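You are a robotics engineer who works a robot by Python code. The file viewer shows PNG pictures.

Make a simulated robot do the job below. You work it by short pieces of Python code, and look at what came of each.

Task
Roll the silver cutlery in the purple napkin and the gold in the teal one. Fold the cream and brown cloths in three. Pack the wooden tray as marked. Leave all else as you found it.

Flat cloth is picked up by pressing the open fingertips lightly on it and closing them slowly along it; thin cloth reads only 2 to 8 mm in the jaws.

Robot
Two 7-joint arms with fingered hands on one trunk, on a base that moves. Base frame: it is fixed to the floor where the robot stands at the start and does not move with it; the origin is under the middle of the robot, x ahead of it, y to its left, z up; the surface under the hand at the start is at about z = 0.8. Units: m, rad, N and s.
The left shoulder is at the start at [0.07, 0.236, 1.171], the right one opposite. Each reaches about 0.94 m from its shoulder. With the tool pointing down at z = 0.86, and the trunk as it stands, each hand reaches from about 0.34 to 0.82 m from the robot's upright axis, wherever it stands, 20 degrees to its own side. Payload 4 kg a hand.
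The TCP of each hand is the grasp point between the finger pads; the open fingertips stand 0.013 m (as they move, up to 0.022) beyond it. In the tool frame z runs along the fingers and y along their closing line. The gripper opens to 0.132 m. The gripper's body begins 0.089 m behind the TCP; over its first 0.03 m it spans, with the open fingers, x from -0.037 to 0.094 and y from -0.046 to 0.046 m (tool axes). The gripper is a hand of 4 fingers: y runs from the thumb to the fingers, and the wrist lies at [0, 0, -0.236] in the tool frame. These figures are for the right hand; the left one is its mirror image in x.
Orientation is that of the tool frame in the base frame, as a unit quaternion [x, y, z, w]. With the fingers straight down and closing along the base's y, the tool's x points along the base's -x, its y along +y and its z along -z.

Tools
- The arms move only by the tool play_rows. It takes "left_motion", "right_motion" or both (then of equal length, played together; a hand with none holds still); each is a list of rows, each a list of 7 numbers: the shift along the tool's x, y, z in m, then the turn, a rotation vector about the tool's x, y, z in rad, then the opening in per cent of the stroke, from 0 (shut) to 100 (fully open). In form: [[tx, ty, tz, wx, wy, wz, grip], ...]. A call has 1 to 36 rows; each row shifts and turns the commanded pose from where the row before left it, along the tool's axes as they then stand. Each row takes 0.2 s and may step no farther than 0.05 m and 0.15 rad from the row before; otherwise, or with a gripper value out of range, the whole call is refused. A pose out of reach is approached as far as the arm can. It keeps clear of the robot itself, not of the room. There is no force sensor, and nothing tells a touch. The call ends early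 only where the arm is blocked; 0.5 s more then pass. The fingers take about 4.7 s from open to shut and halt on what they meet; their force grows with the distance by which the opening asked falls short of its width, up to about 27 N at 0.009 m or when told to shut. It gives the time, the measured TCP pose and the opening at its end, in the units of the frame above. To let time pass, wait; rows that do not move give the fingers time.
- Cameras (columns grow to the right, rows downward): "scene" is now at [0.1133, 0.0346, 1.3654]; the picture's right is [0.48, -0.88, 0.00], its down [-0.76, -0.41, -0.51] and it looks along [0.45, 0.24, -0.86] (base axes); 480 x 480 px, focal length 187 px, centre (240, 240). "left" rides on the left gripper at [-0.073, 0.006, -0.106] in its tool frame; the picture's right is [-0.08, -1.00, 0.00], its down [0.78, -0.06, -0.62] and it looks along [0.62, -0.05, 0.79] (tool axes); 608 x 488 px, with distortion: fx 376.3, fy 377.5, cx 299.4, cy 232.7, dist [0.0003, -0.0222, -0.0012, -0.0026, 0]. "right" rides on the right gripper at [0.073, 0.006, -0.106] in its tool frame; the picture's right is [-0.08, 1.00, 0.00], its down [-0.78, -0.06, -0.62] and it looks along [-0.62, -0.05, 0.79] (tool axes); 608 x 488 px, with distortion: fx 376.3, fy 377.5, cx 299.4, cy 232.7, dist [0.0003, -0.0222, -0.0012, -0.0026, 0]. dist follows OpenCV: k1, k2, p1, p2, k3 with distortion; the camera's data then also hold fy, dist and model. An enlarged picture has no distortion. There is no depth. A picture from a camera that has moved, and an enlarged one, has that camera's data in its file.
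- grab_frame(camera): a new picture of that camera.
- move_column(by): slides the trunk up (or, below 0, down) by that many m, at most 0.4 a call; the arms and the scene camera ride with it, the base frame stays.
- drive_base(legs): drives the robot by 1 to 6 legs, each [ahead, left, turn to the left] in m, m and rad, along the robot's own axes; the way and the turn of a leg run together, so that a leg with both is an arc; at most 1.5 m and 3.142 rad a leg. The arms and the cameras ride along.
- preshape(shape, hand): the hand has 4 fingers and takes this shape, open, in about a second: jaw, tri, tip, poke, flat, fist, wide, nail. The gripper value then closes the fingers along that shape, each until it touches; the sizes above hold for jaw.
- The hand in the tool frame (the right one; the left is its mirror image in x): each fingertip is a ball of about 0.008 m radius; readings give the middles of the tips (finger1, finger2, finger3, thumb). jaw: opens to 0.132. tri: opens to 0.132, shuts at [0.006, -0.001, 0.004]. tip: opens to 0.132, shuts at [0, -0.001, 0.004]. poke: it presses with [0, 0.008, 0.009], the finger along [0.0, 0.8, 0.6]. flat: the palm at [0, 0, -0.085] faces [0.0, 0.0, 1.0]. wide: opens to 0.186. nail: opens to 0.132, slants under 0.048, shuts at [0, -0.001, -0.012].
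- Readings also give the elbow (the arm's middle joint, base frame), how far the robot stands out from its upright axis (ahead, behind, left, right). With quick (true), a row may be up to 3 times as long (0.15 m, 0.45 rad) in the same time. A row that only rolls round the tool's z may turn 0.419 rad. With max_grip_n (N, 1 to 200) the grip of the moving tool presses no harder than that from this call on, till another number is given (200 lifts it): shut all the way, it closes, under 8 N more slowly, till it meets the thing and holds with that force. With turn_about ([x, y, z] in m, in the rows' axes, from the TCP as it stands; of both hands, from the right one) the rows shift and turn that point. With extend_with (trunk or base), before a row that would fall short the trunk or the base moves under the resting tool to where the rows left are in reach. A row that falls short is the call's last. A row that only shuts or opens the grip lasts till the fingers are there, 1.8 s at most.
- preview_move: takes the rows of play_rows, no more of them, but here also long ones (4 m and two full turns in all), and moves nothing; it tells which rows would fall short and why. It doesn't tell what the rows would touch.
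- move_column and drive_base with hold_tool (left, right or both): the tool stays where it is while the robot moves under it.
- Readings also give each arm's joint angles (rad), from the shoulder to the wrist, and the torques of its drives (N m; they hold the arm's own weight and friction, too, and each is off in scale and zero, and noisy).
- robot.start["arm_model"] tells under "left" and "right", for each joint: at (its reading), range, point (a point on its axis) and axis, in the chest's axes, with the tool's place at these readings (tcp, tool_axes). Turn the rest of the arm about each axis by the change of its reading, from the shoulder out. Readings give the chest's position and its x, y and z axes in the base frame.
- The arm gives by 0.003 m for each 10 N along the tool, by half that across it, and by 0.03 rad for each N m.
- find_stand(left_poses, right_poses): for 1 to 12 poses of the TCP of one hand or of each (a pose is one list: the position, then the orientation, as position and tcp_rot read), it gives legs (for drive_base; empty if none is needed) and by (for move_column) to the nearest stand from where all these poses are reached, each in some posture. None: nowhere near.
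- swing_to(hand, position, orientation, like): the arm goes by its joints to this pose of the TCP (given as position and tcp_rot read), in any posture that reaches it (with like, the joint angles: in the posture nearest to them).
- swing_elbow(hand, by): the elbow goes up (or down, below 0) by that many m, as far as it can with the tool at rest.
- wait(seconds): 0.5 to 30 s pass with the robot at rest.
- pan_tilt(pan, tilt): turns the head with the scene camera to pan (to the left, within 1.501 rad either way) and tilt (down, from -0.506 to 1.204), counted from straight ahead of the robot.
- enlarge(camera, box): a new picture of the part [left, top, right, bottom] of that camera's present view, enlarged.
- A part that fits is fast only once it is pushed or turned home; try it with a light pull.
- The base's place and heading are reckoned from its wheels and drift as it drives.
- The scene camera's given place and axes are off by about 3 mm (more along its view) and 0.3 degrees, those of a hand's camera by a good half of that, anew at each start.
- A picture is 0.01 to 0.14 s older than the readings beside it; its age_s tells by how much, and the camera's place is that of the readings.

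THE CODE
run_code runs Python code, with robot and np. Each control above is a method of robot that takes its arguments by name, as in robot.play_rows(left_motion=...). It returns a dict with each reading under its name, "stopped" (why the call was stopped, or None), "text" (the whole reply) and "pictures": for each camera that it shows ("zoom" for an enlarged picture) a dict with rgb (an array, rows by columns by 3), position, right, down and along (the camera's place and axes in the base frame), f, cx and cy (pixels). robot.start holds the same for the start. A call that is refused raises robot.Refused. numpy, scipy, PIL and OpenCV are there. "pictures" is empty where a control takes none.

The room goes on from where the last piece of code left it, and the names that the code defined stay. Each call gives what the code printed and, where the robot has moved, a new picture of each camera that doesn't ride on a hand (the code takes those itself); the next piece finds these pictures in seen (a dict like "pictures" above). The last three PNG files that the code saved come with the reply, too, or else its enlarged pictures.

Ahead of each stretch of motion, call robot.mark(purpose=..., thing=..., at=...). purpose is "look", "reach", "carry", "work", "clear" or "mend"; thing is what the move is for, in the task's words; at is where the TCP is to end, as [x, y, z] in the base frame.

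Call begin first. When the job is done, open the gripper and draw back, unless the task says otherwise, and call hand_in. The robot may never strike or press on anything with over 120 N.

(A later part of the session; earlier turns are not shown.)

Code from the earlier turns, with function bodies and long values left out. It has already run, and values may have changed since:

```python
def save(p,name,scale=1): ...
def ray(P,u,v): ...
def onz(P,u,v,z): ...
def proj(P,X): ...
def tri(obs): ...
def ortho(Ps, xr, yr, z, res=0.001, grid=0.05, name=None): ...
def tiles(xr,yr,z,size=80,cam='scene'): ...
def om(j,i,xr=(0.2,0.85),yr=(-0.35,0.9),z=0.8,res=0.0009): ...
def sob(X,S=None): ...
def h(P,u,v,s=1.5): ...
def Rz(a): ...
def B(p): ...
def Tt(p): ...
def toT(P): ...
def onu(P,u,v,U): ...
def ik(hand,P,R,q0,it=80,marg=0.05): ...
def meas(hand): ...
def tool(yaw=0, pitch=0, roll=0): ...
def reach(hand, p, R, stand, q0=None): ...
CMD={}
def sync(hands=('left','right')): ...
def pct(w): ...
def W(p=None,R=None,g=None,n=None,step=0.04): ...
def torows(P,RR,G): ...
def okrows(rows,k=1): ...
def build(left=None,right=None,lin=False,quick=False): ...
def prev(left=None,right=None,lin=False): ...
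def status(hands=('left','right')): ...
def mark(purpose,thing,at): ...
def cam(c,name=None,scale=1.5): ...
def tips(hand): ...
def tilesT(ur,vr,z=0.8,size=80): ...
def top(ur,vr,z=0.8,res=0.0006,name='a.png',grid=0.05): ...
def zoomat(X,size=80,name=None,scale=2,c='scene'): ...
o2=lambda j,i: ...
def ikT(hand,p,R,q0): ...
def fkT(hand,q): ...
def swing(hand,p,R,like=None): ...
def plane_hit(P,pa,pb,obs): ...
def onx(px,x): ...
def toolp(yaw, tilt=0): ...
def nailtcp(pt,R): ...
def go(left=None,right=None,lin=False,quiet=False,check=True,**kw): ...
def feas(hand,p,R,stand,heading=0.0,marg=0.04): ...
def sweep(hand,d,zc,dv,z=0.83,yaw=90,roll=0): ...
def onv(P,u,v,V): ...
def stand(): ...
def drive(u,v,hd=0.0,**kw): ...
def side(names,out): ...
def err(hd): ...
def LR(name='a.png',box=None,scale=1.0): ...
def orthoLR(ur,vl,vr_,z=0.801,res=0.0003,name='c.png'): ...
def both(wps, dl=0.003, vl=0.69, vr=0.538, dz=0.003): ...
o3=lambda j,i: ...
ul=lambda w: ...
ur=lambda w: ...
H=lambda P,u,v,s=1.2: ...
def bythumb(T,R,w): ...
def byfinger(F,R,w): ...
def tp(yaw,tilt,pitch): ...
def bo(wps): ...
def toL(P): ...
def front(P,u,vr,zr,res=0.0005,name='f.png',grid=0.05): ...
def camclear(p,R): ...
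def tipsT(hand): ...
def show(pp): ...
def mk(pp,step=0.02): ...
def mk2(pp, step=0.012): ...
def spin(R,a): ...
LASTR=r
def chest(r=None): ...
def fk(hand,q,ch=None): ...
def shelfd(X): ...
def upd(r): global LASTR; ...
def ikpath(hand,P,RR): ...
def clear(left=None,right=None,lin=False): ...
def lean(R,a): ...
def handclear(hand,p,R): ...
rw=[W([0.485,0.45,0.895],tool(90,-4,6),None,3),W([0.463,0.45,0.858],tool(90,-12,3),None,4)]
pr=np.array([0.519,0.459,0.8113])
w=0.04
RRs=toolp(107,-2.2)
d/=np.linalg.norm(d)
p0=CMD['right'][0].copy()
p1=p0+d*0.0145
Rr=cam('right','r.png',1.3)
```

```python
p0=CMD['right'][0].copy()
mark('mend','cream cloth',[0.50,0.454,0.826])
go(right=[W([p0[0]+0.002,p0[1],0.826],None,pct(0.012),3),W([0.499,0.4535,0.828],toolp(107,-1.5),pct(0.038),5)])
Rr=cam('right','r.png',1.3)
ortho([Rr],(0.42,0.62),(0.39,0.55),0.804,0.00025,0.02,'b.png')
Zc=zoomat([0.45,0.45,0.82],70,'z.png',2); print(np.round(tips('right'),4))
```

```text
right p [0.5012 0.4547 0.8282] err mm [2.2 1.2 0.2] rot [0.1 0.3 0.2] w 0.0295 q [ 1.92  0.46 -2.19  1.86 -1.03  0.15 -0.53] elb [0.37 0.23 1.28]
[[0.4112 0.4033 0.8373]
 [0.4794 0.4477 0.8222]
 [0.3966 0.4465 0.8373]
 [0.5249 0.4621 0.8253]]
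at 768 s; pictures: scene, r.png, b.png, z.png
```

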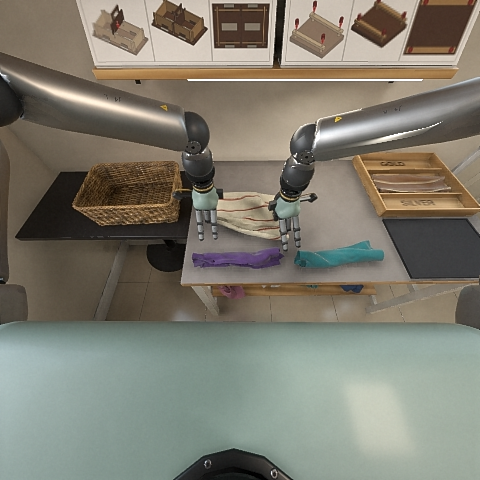

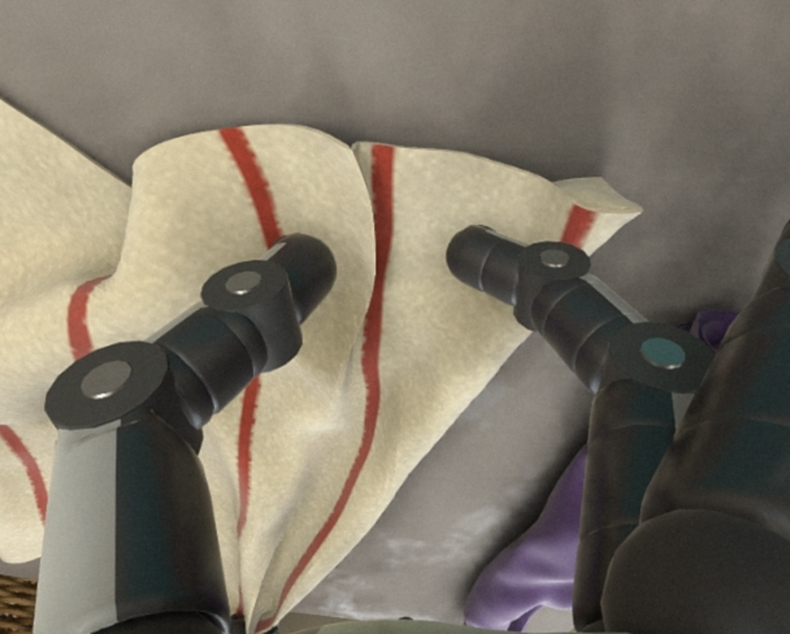

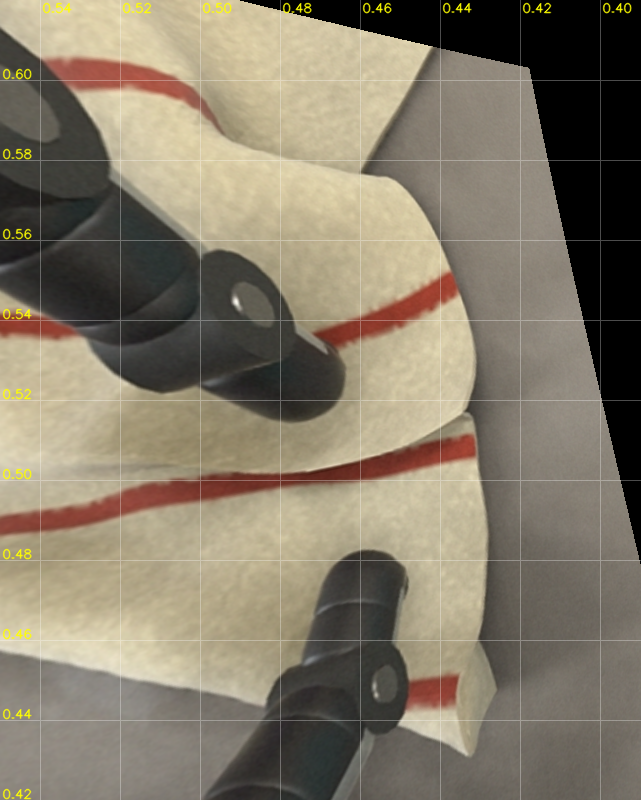

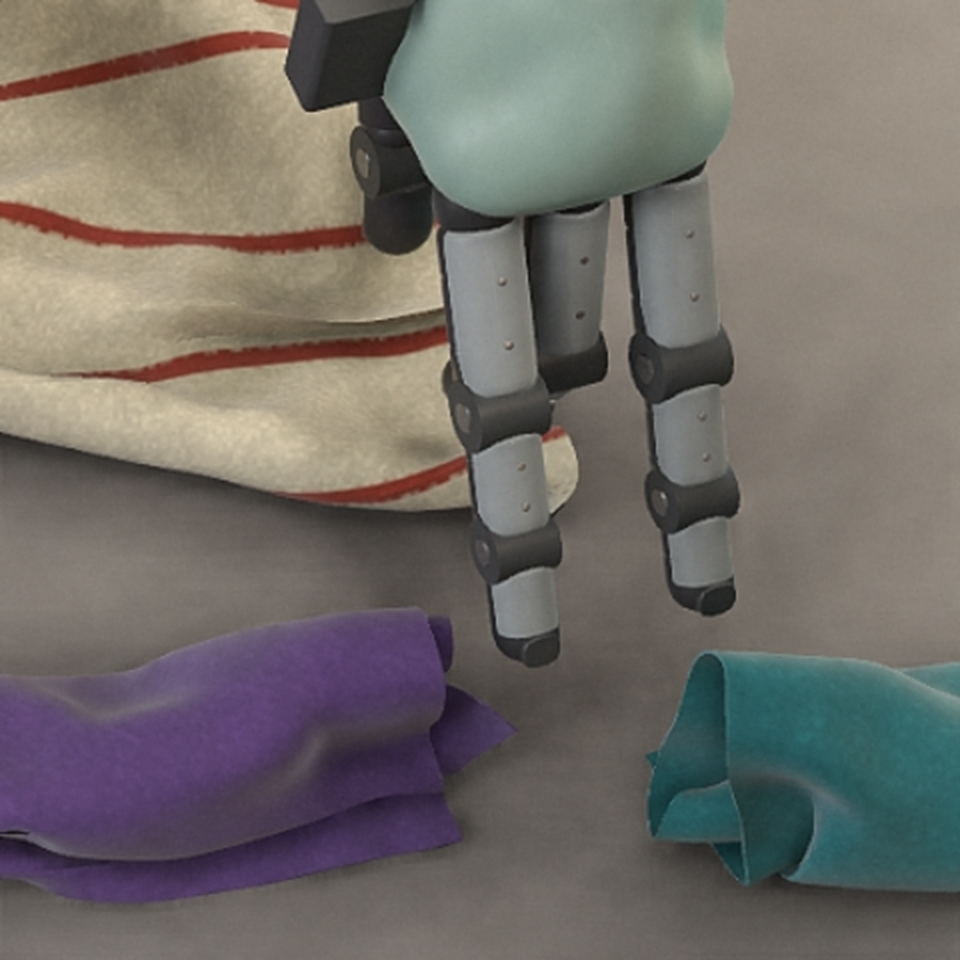

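```python
w=0.04; RRs=toolp(105,-2.0); d=RRs[:,1].copy(); d[2]=0; d/=np.linalg.norm(d)
p1=np.array([0.5035,0.457,0.811])
mark('mend','cream cloth',p1)
go(right=[W(p1+[0,0,0.011],RRs,pct(w),3),W(p1,RRs,pct(w),3)])
Rr=cam('right','a.png',1.3); print(np.round(tips('right'),4))
go(right=[W(p1-d*0.015+[0,0,-0.0005],None,pct(0.004),9),W(None,None,0,1)],lin=True)
Rr=cam('right','r.png',1.3)
Zr=zoomat(meas('right')[0],160,'b.png',1.5,c='right')
```

```text
right p [0.5057 0.4584 0.8135] err mm [2.2 1.4 2.5] rot [-0.1  0.  -0. ] w 0.0389 q [ 1.88  0.44 -2.19  1.83 -1.02  0.12 -0.49] elb [0.37 0.24 1.27]
[[0.4136 0.4105 0.8214]
 [0.4788 0.4512 0.8073]
 [0.4008 0.4543 0.8213]
 [0.5347 0.4656 0.8101]]
right p [0.5197 0.4628 0.8111] err mm [1.7 1.9 0.6] rot [-0.1  0.  -0. ] w 0.0084 q [ 1.87  0.42 -2.19  1.77 -1.01  0.14 -0.52] elb [0.38 0.24 1.26]
at 772 s; pictures: scene, a.png, r.png, b.png
```

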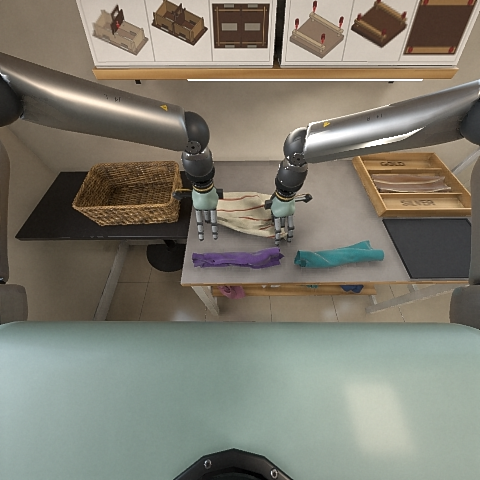

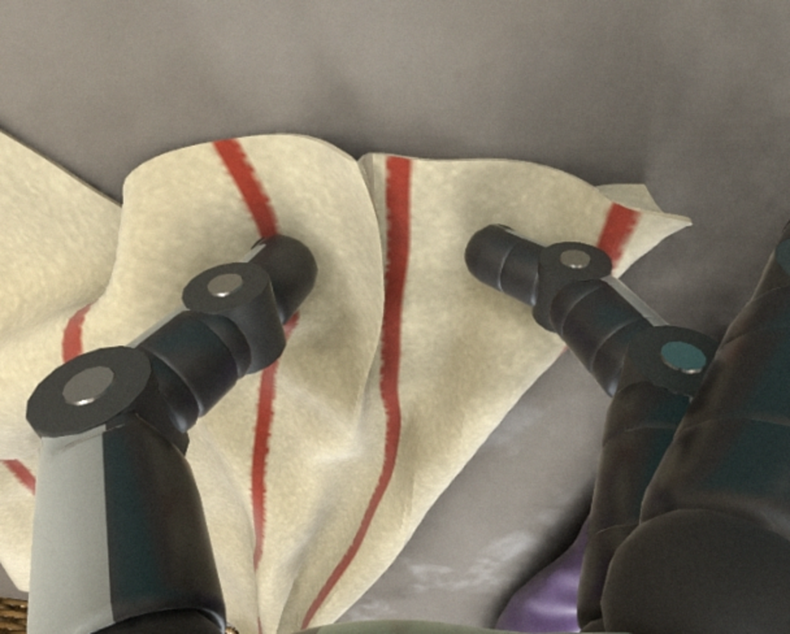

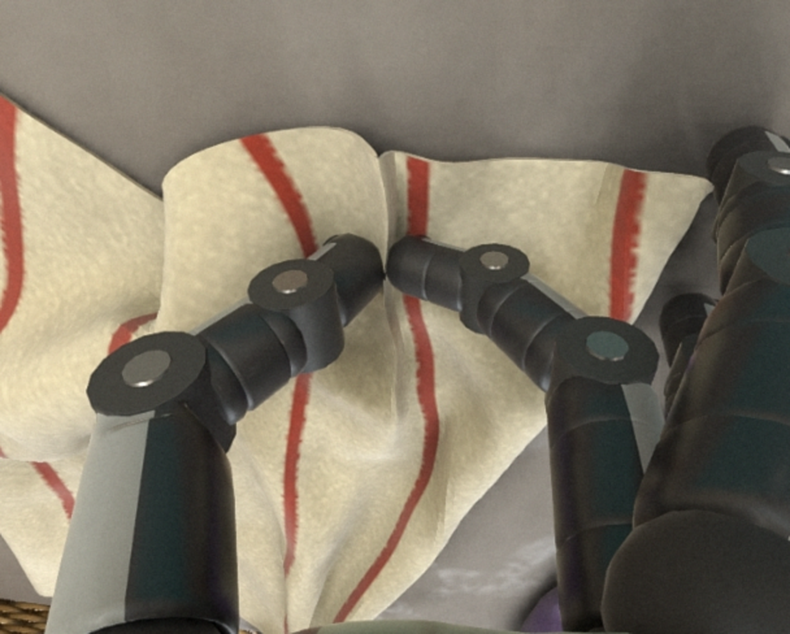

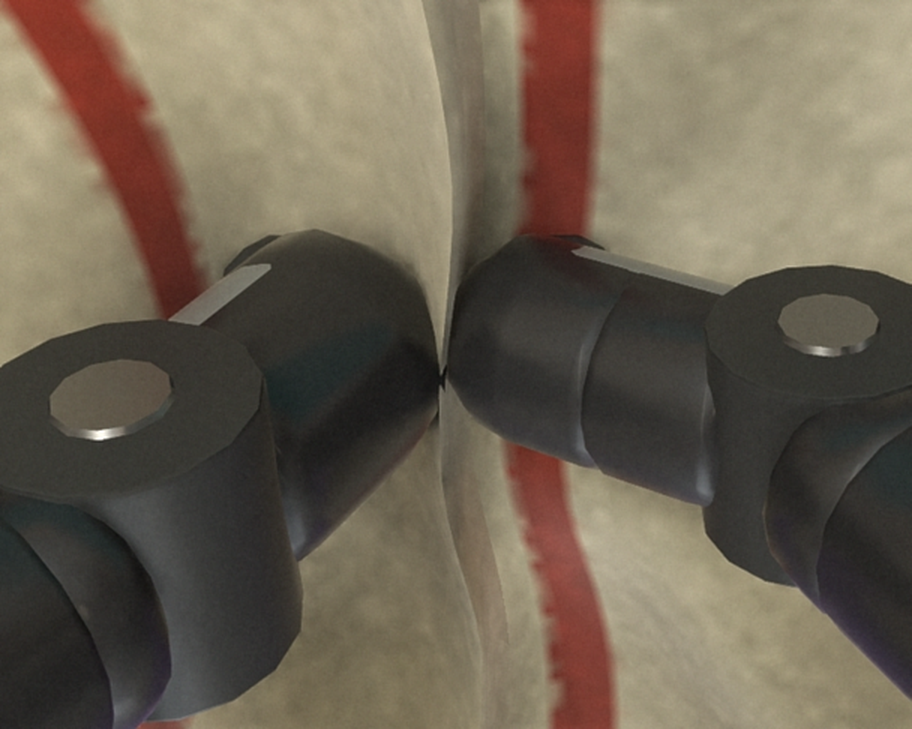

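```python
vL,vR=0.688,0.470
rw=[W([0.521,0.466,0.83],toolp(100,0),None,3),W([0.525,vR,0.87],tool(94,2,2),None,3)]
lw=[W([0.525,0.692,0.853],None,None,3),W([0.528,vL,0.872],tool(90,3),None,3)]
mark('work','cream cloth',[0.535,vR,1.05])
go(lw,rw,quiet=True)
wR=LASTR['right_grip_width']; print(wR)
if wR>0.003:
    go([W([0.535,vL,0.96],tool(90,8),None,5),W([0.535,vL,1.05],tool(90,12),None,5)],[W([0.53,vR,0.958],tool(90,8,4),None,5),W([0.53,vR,1.048],tool(90,12,6),None,5)])
Zc=zoomat([0.54,0.57,0.95],130,'z.png',2.2)
L=cam('left','l.png',1.3); Rr=cam('right','r.png',1.3)
```

```text
0.0084
left p [0.5334 0.6889 1.0484] err mm [-1.6  0.9 -1.6] rot [-0.1 -0.2 -0.2] w 0.0106 q [ 2.29  0.39 -1.99  1.85 -1.24  0.39 -0.14] elb [0.32 0.94 1.39]
right p [0.5324 0.4709 1.0489] err mm [2.4 0.9 0.9] rot [ 0.  -0.   0.2] w 0.0084 q [ 2.26  0.57 -1.95  1.9  -1.23  0.36 -0.23] elb [0.3  0.2  1.37]
at 777 s; pictures: scene, z.png, l.png, r.png
```

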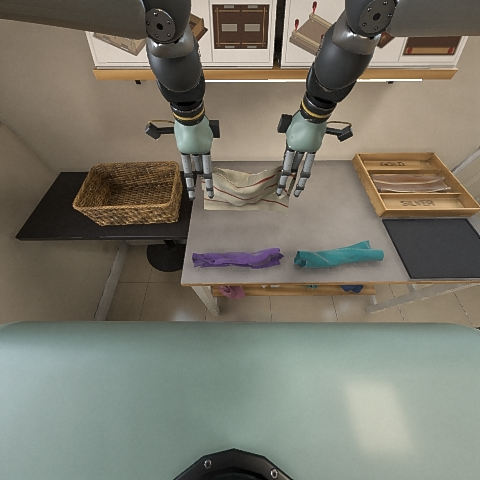

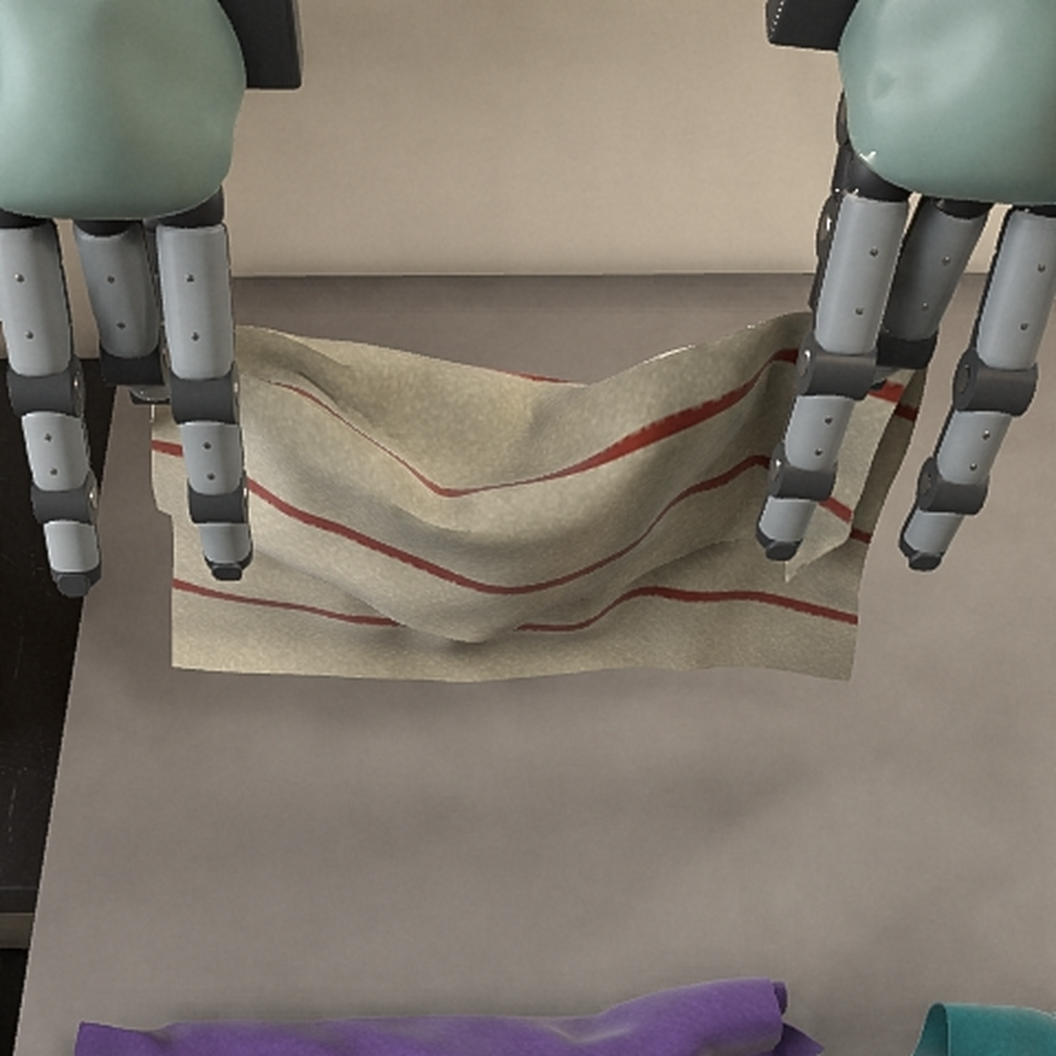

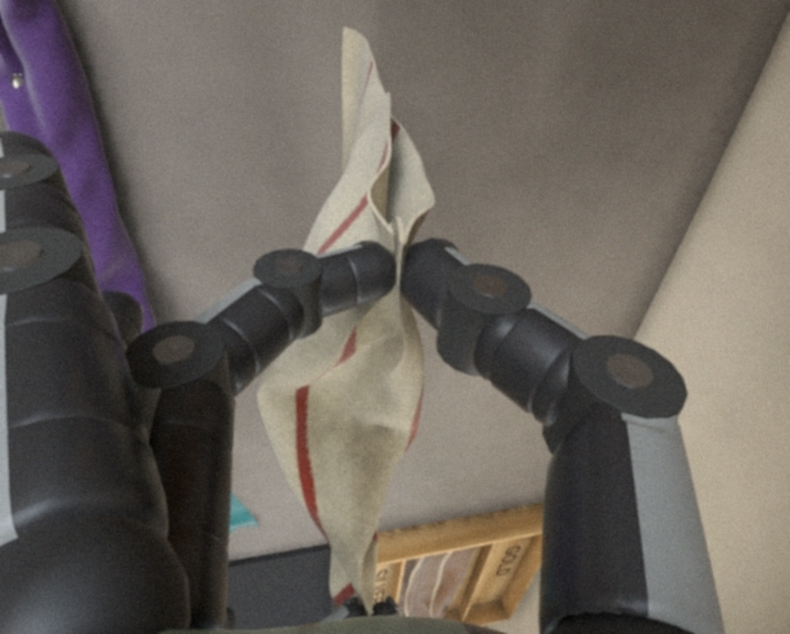

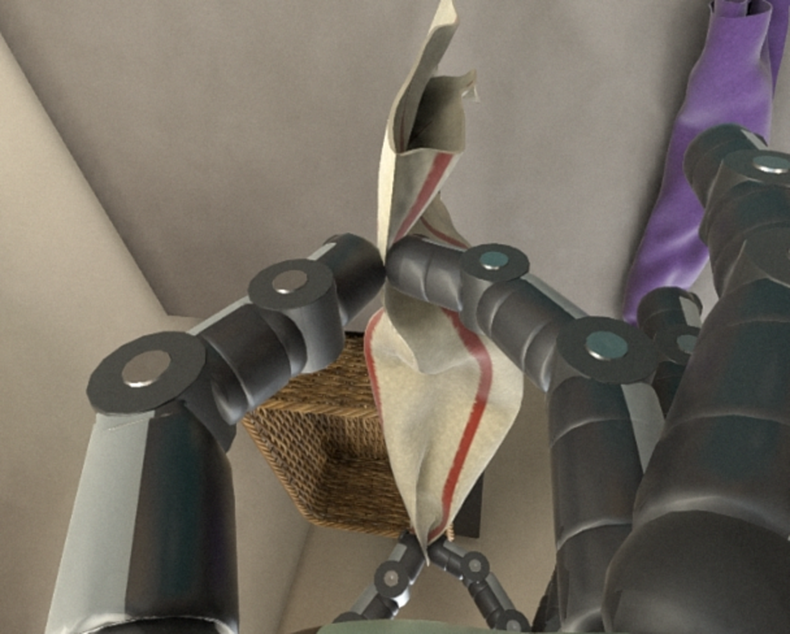

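```python
vL,vR=0.693,0.4645
mark('work','cream cloth',[0.53,vR,1.05])
go([W([0.535,vL,1.05],None,None,4)],[W([0.53,vR,1.05],None,None,4)])
Zc=zoomat([0.54,0.57,0.95],130,'z.png',2.2)
L=cam('left','l.png',1.3); Rr=cam('right','r.png',1.3)
front(Zc,0.535,(0.40,0.76),(0.82,1.08),0.0004,'a.png',0.02)
```

```text
left p [0.5345 0.6942 1.0481] err mm [-0.5  1.2 -1.9] rot [-0.1 -0.2 -0.2] w 0.0106 q [ 2.29  0.4  -1.99  1.85 -1.24  0.39 -0.15] elb [0.32 0.94 1.39]
right p [0.5328 0.4656 1.0497] err mm [ 2.8  1.1 -0.3] rot [0.1 0.1 0.2] w 0.0084 q [ 2.26  0.58 -1.95  1.91 -1.23  0.37 -0.24] elb [0.3  0.19 1.37]
at 779 s; pictures: scene, l.png, r.png, a.png
```

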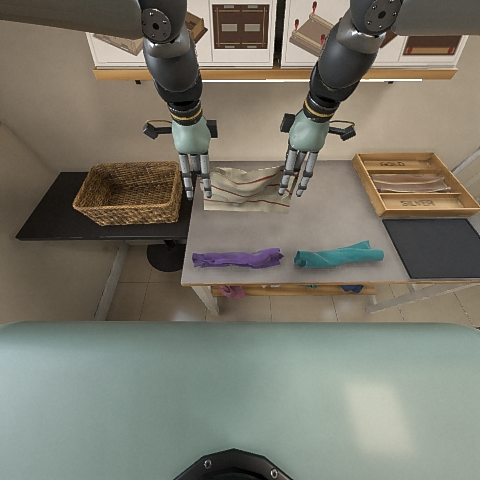

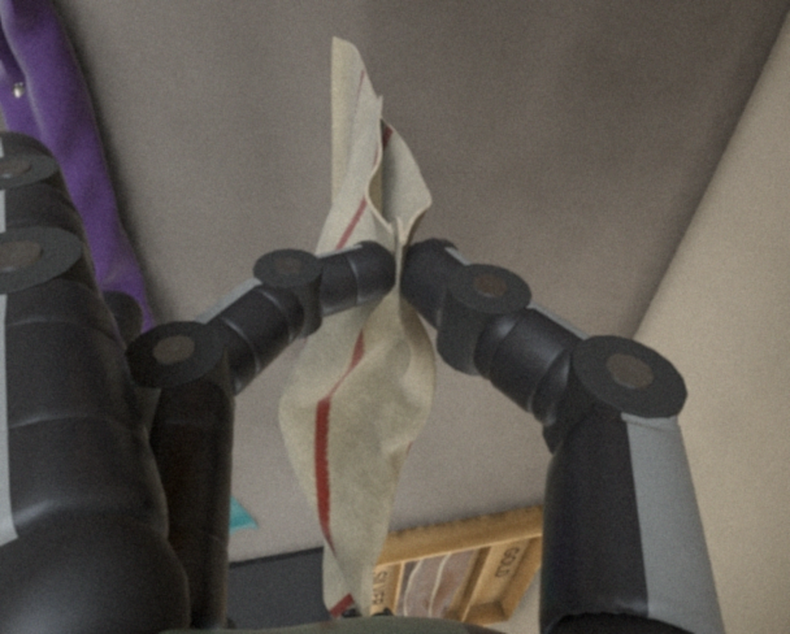

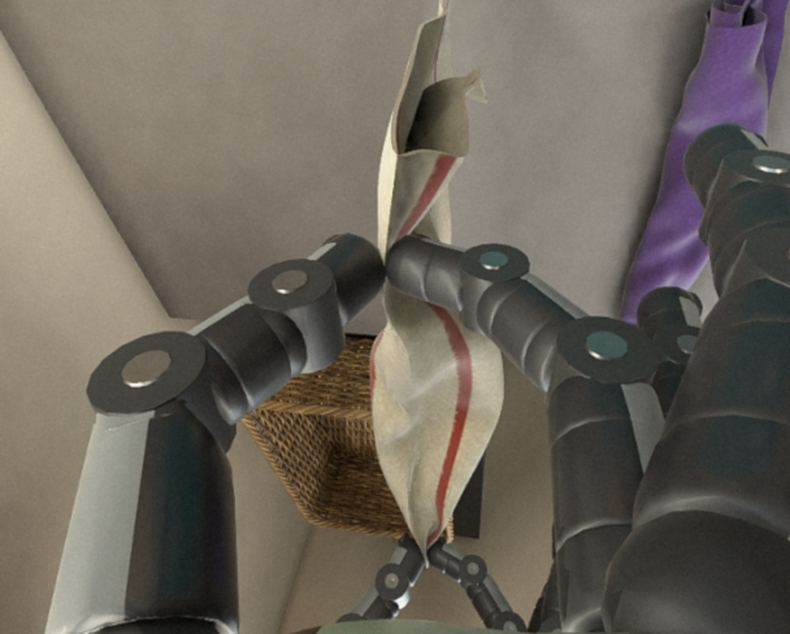

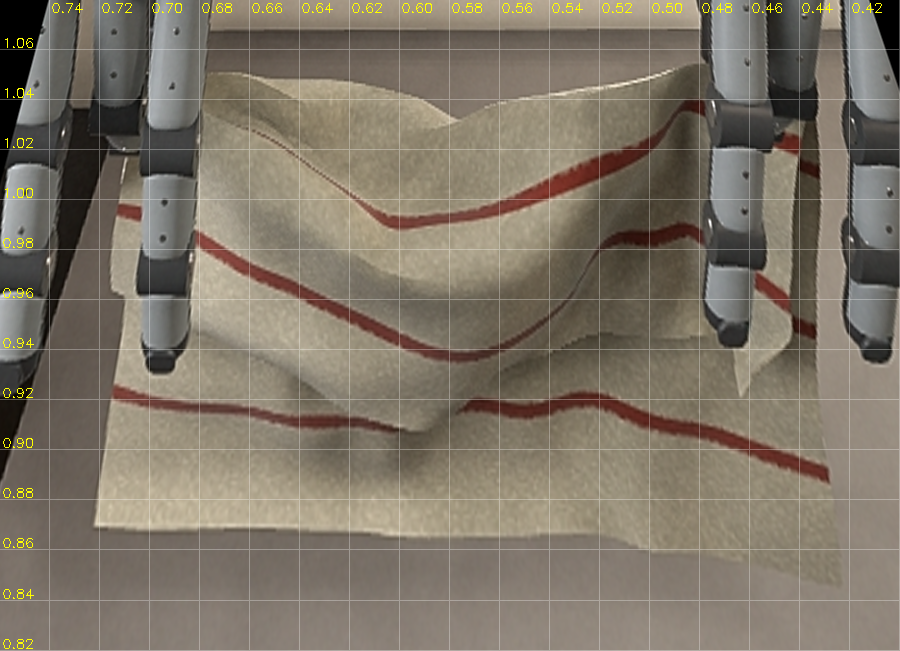

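```python
mark('carry','cream cloth',[0.535,-0.005,1.05])
go([W([0.535,vL+0.001,1.05],None,None,3)],[W([0.53,vR-0.003,1.066],None,None,3)])
drive(-0.008,-0.092)
status()
Zc=zoomat([0.60,-0.125,0.90],130,'z.png',2.2)
L=cam('left','l.png',1.3)
```

```text
left p [0.5339 0.6955 1.0485] err mm [-1.1  1.5 -1.5] rot [-0.1 -0.2 -0.2] w 0.0106 q [ 2.3   0.41 -1.99  1.85 -1.24  0.39 -0.16] elb [0.32 0.94 1.39]
right p [0.5324 0.4631 1.0663] err mm [2.4 1.6 0.3] rot [-0.   0.1  0.1] w 0.0084 q [ 2.3   0.58 -1.96  1.89 -1.24  0.41 -0.25] elb [0.29 0.2  1.38]
stand [-0.0102 -0.0779 -0.0008]
left p [0.5337 0.0203 1.0485] err mm [0. 0. 0.] rot [0. 0. 0.] w 0.0106 q [ 2.3   0.41 -1.99  1.85 -1.24  0.39 -0.15] elb [0.32 0.27 1.39]
right p [ 0.5329 -0.2125  1.0663] err mm [0. 0. 0.] rot [0. 0. 0.] w 0.0084 q [ 2.3   0.58 -1.96  1.89 -1.24  0.41 -0.25] elb [ 0.3  -0.48  1.38]
at 785 s; pictures: scene, z.png, l.png
```

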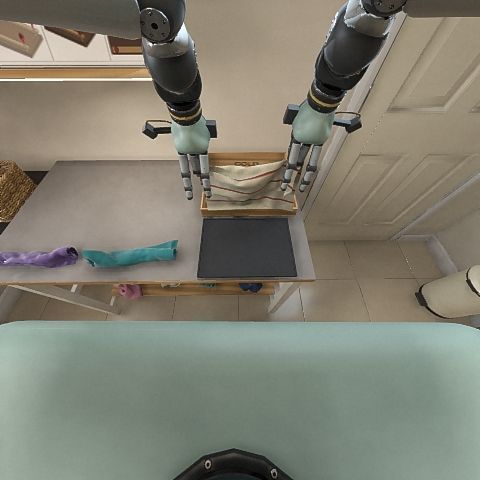

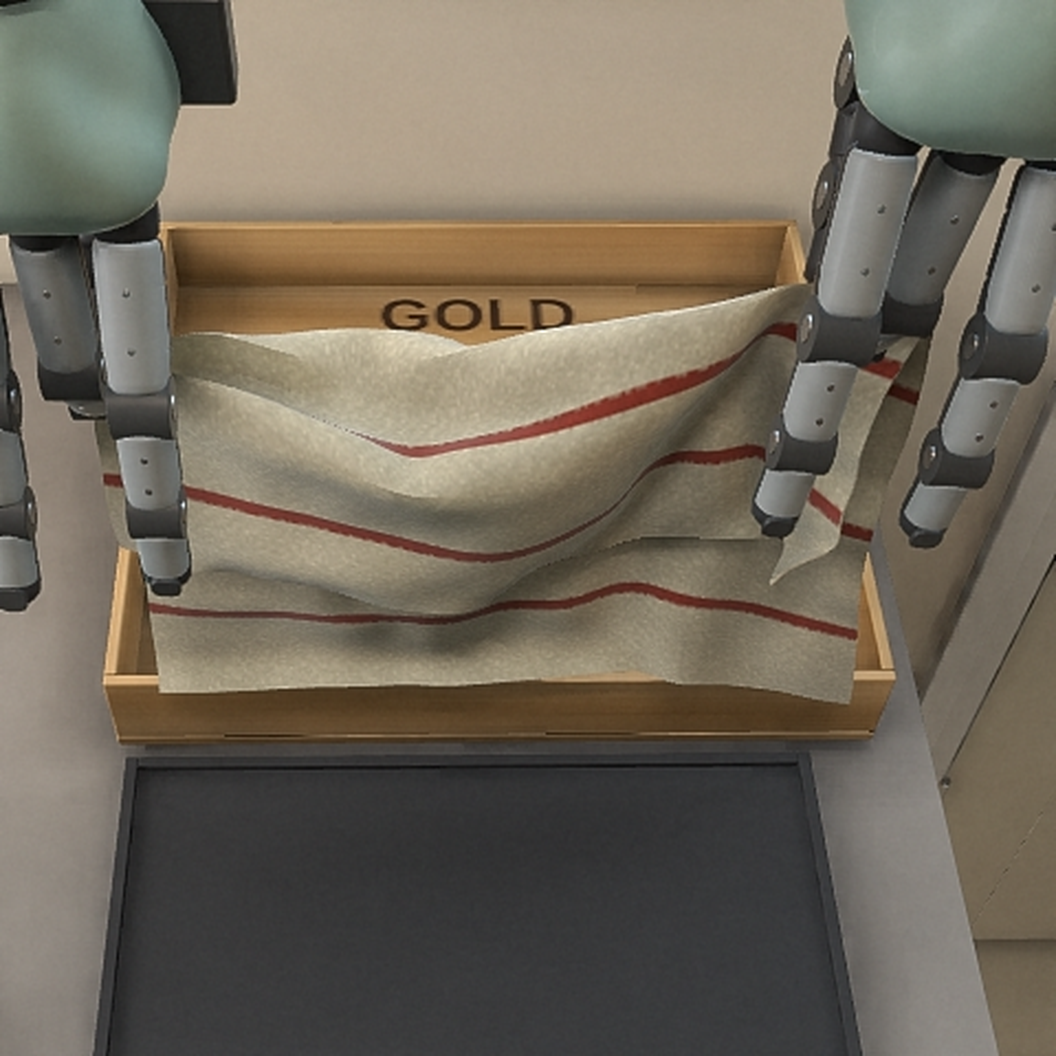

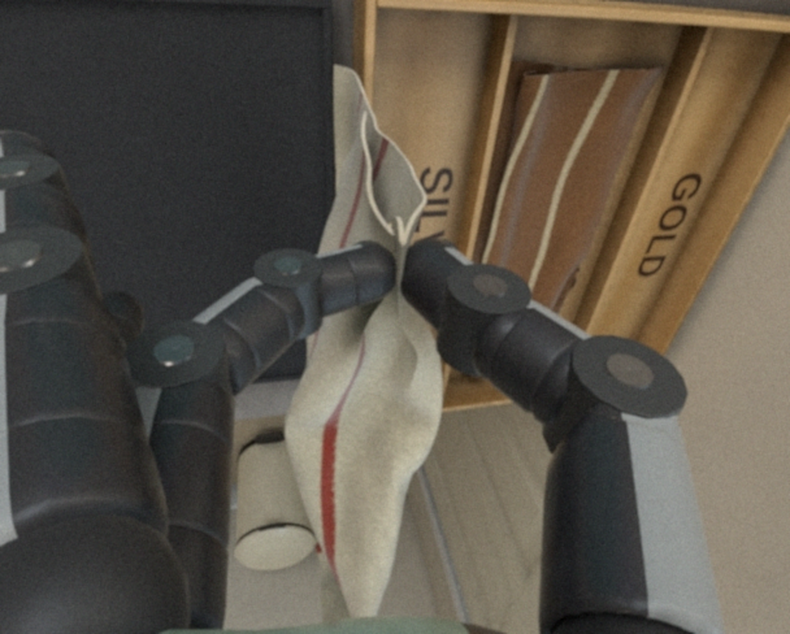

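```python
for x,y in [(104,676),(896,673),(795,221)]: print('tray',onz(Zc,x/2.2,y/2.2,0.85).round(4))
for nm,x,y,z in [('div1',514,18,0.842),('div1b',465,250,0.842),('div2',708,30,0.842),('div2b',612,290,0.842),('rim in',600,16,0.85),('brown NL',527,74,0.826),('brown FL',659,68,0.816)]: print(nm,onz(L,x/1.3,y/1.3,z).round(4))
print('BL',tri([h(L,335,66,1.3),h(toL(Zc),160,691,2.2)]))
print('BR',onu(Zc,851/2.2,703/2.2,0.525))
P=cam('scene'); print('shelf end',onu(P,150,68,0.70))
```

```text
tray [0.5615 0.0643 0.85  ]
tray [ 0.563  -0.2927  0.85  ]
tray [ 0.8906 -0.2885  0.85  ]
div1 [0.6537 0.0508 0.842 ]
div1b [ 0.6523 -0.1119  0.842 ]
div2 [0.7951 0.0523 0.842 ]
div2b [ 0.8092 -0.1646  0.842 ]
rim in [0.7057 0.0561 0.85  ]
brown NL [0.679  0.0163 0.826 ]
brown FL [0.7897 0.0219 0.816 ]
BL (array([0.54282749, 0.0273527 , 0.87068099]), [0.00016211759796033582, 0.00016211759796034485])
BR [ 0.525      -0.26071536  0.87541204]
shelf end [0.7        0.13617452 1.20252199]
at 785 s; pictures: none, as the robot has not moved
```

```python
vl,vr=0.0195,-0.2138
def mk3(pp):
    l=[W([u,vl,z],tool(yl,p,a),None,n) for u,z,p,a,yl,u2,z2,p2,n in pp]; r=[W([u2,vr,z2],tool(90,p2,6),None,n) for u,z,p,a,yl,u2,z2,p2,n in pp]
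    return dict(left=l,right=r)
m=mk3([(0.60,1.05,16,4,90,0.596,1.067,16,5),(0.668,1.046,22,8,90,0.664,1.063,22,6),(0.676,1.035,22,8,90,0.672,1.052,22,4),(0.679,1.012,22,8,90,0.675,1.029,22,4),(0.722,0.972,24,8,90,0.718,0.989,24,5),(0.770,0.927,25,8,90,0.766,0.945,25,6)])
out,rows,n=build(**m); print(min(handclear('left',p,R) for p,R in zip(*out['left'][:2])))
J=clear(**m); t=prev(**m)['text']
```

```text
0.033
left shelf gap J5 [0.196, 0.187, 0.177, 0.169, 0.161, 0.153, 0.146, 0.138, 0.131, 0.125, 0.121, 0.121, 0.118, 0.116, 0.115, 0.113, 0.112, 0.111, 0.11, 0.108, 0.106, 0.1, 0.092, 0.084, 0.078, 0.072, 0.066, 0.061, 0.056, 0.052, 0.048] J6 min 0.032
right shelf gap J5 [0.323, 0.317, 0.311, 0.305, 0.299, 0.293, 0.288, 0.282, 0.277, 0.272, 0.269, 0.269, 0.267, 0.266, 0.265, 0.265, 0.264, 0.264, 0.264, 0.264, 0.263, 0.26, 0.256, 0.252, 0.248, 0.245, 0.242, 0.24, 0.237, 0.234, 0.232] J6 min 0.248
J5 separation min 0.205
preview 30 rows: every row is in reach
left fingertips at the last pose, as now bent (base frame): [[0.682, 0.128, 0.895], [0.757, 0.11, 0.924], [0.696, 0.084, 0.889], [0.773, 0.111, 0.93]]
right fingertips at the last pose, as now bent (base frame): [[0.72, -0.15, 0.907], [0.782, -0.123, 0.94], [0.715, -0.104, 0.911], [0.797, -0.122, 0.948]]
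at 785 s; pictures: scene
```

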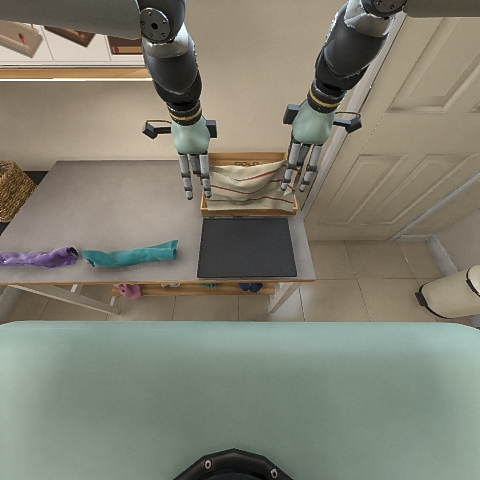

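```python
mark('work','cream cloth',[0.679,vl,1.012])
go(m['left'][:4],m['right'][:4])
Zc=zoomat([0.70,-0.115,0.90],110,'z.png',2.2)
L=cam('left','l.png',1.3); Rr=cam('right','r.png',1.3)
```

```text
left p [0.6794 0.0182 1.0116] err mm [ 0.4 -1.3 -0.4] rot [ 0.2 -0.  -0.1] w 0.0106 q [ 2.15  0.14 -2.18  1.39 -1.16  0.25 -0.39] elb [0.36 0.18 1.36]
right p [ 0.6752 -0.2153  1.0285] err mm [ 0.2 -1.5 -0.5] rot [-0.  -0.2  0.1] w 0.0083 q [ 2.14  0.44 -2.06  1.52 -1.07  0.22 -0.44] elb [ 0.34 -0.44  1.35]
at 790 s; pictures: scene, z.png, l.png, r.png
```

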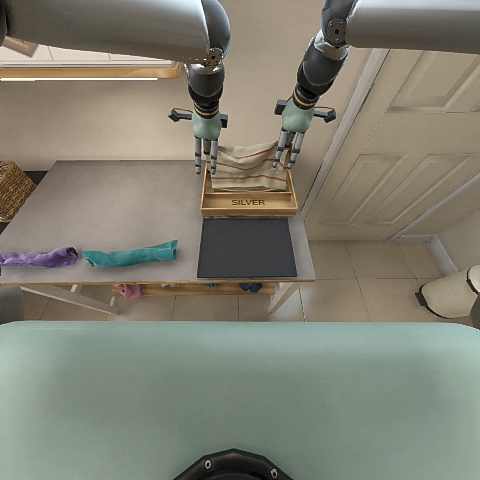

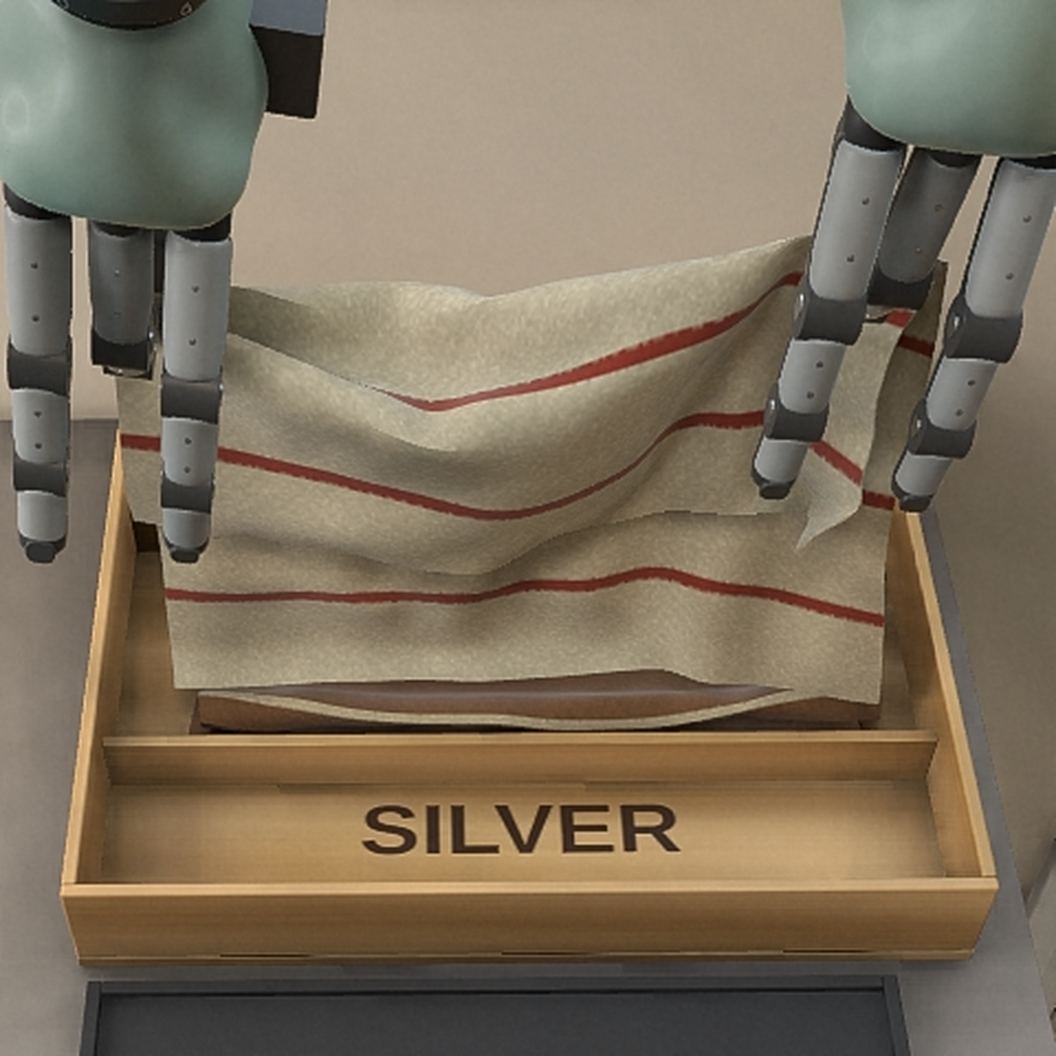

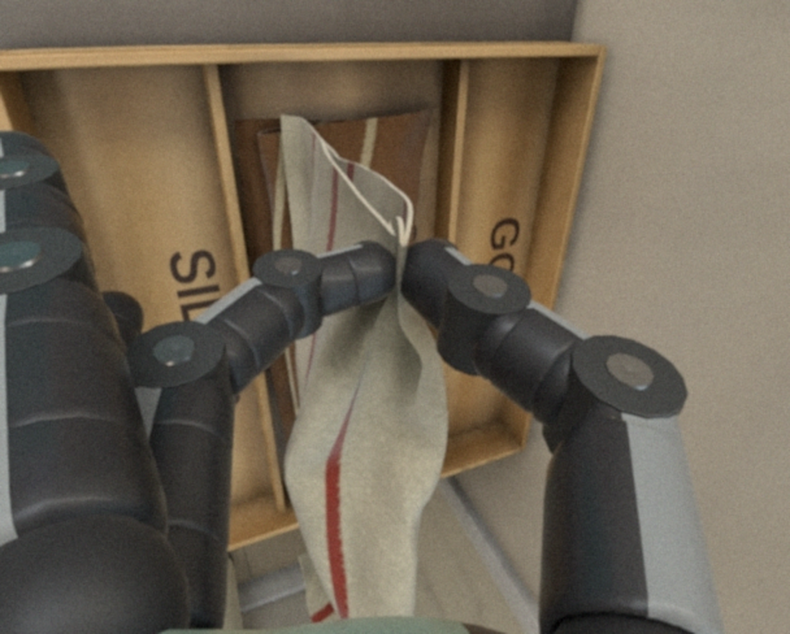

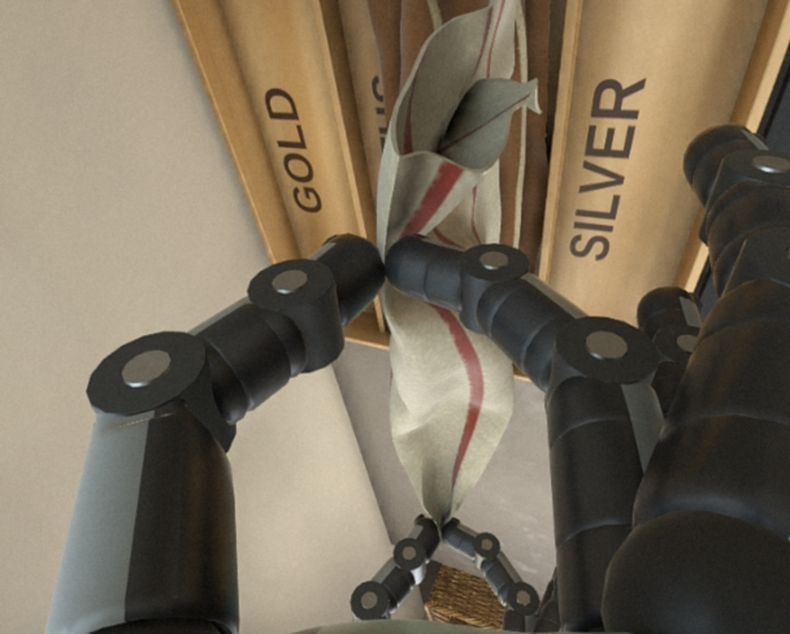

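```python
m=mk3([(0.674,1.003,22,8,90,0.670,1.020,22,2),(0.72,0.966,24,8,90,0.716,0.983,24,5),(0.770,0.927,25,8,90,0.766,0.945,25,6)])
mark('work','cream cloth',[0.77,vl,0.927])
go(**m)
Zc=zoomat([0.73,-0.115,0.87],100,'z.png',2.2)
L=cam('left','l.png',1.3); Rr=cam('right','r.png',1.3)
```

```text
left p [0.7707 0.0176 0.9272] err mm [ 0.7 -1.9  0.2] rot [-0.  -0.   0.2] w 0.0106 q [ 1.88  0.   -2.26  0.94 -1.03  0.2  -0.57] elb [0.4  0.13 1.27]
right p [ 0.7659 -0.2152  0.945 ] err mm [-0.1 -1.4 -0. ] rot [ 0.1 -0.2 -0.1] w 0.0083 q [ 1.91  0.29 -2.13  1.15 -0.9   0.19 -0.58] elb [ 0.39 -0.39  1.28]
at 794 s; pictures: scene, z.png, l.png, r.png
```

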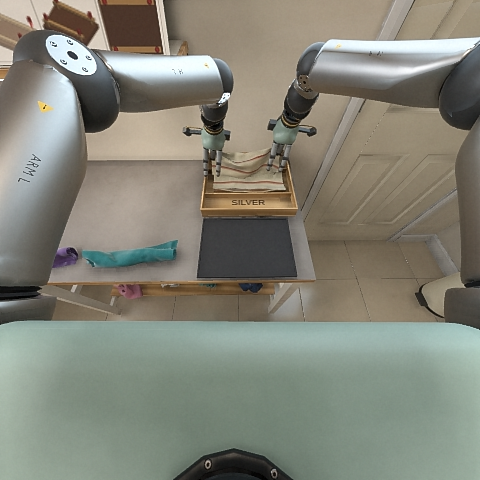

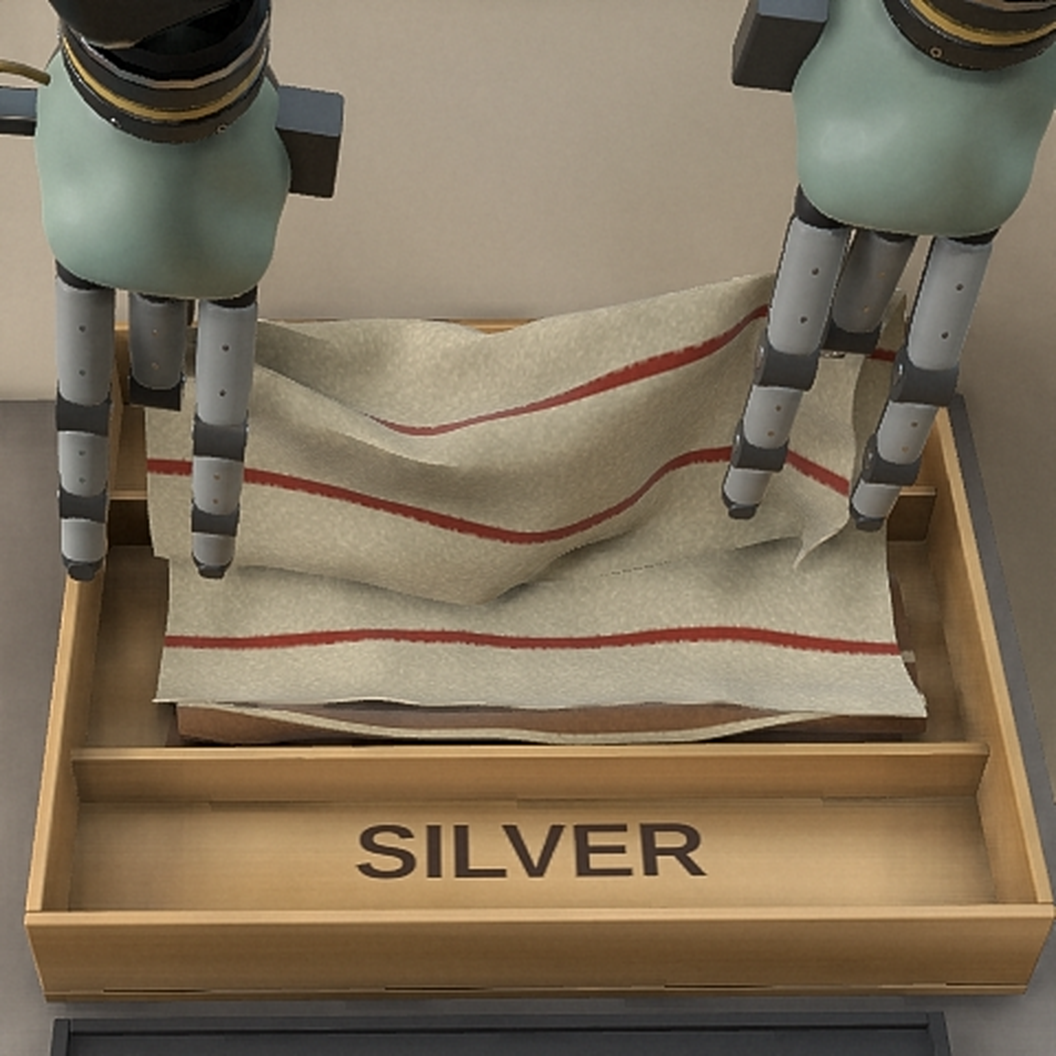

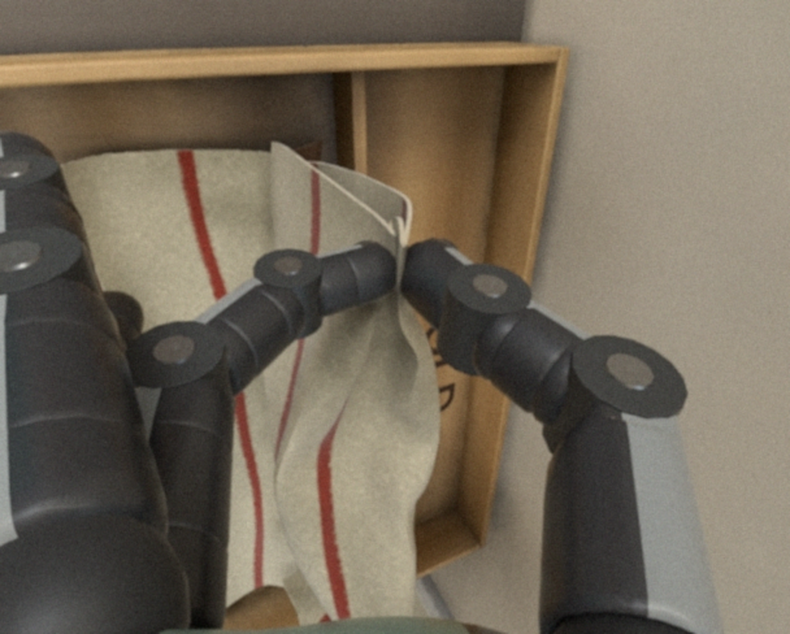

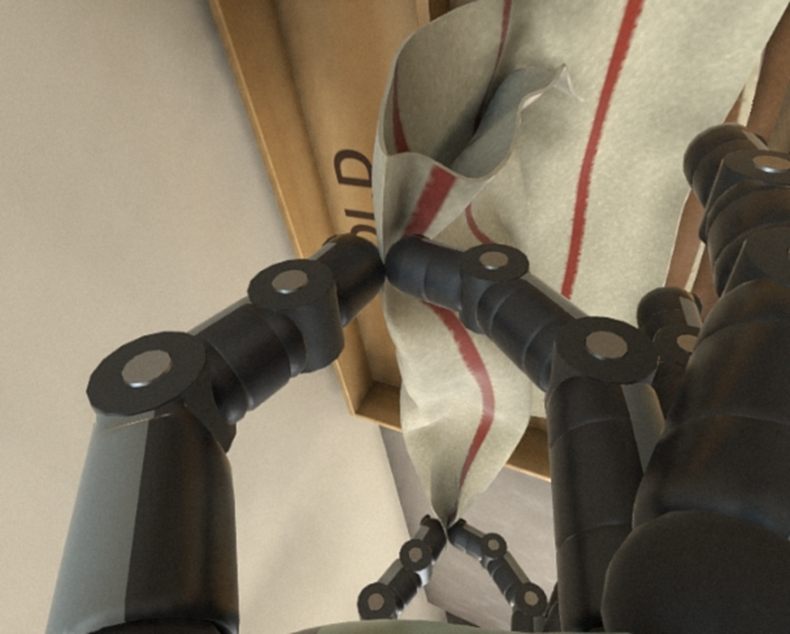

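```python
m=mk3([(0.764,0.912,22,7,91,0.758,0.929,22,2),(0.748,0.890,14,5,94,0.738,0.902,14,3),(0.732,0.872,7,3,96,0.712,0.874,5,4)])
out,rows,n=build(**m)
TL,TR=tipsT('left'),tipsT('right')
for (p,R),(p2,R2) in list(zip(zip(*out['left'][:2]),zip(*out['right'][:2])))[3::2]: print((p+TL@R.T)[[0,2]].round(3).tolist(),(p2+TR@R2.T)[[0,2]].round(3).tolist())
J=clear(**m)
mark('work','cream cloth',[0.732,vl,0.872])
if (shelfd(J['left'][:,4])-0.067).min()>0.005:
    go(**m)
    Zc=zoomat([0.73,-0.115,0.86],100,'z.png',2.2)
    L=cam('left','l.png',1.3); Rr=cam('right','r.png',1.3)
```

```text
[[0.677, 0.042, 0.878], [0.687, -0.002, 0.873]] [[0.679, -0.234, 0.889], [0.679, -0.188, 0.892]]
[[0.663, 0.038, 0.87], [0.675, -0.006, 0.866]] [[0.663, -0.234, 0.877], [0.662, -0.189, 0.881]]
[[0.653, 0.036, 0.864], [0.665, -0.008, 0.86]] [[0.648, -0.235, 0.868], [0.648, -0.189, 0.872]]
[[0.645, 0.034, 0.862], [0.658, -0.01, 0.858]] [[0.634, -0.235, 0.861], [0.634, -0.19, 0.865]]
left shelf gap J5 [0.045, 0.042, 0.04, 0.036, 0.033, 0.031, 0.029, 0.028, 0.028, 0.028] J6 min 0.03
right shelf gap J5 [0.232, 0.231, 0.23, 0.227, 0.224, 0.22, 0.218, 0.215, 0.212, 0.208] J6 min 0.248
J5 separation min 0.187
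left p [0.7349 0.0172 0.8721] err mm [ 2.9 -2.3  0.1] rot [ 0.3  0.1 -0.1] w 0.0106 q [ 1.68 -0.19 -2.42  0.4  -1.18  0.71 -0.72] elb [0.4  0.07 1.2 ]
right p [ 0.7124 -0.216   0.8738] err mm [ 0.4 -2.2 -0.2] rot [ 0.  -0.1 -0.1] w 0.0083 q [ 1.8   0.15 -2.22  0.88 -1.05  0.56 -0.72] elb [ 0.4  -0.34  1.24]
at 798 s; pictures: scene, z.png, l.png, r.png
```

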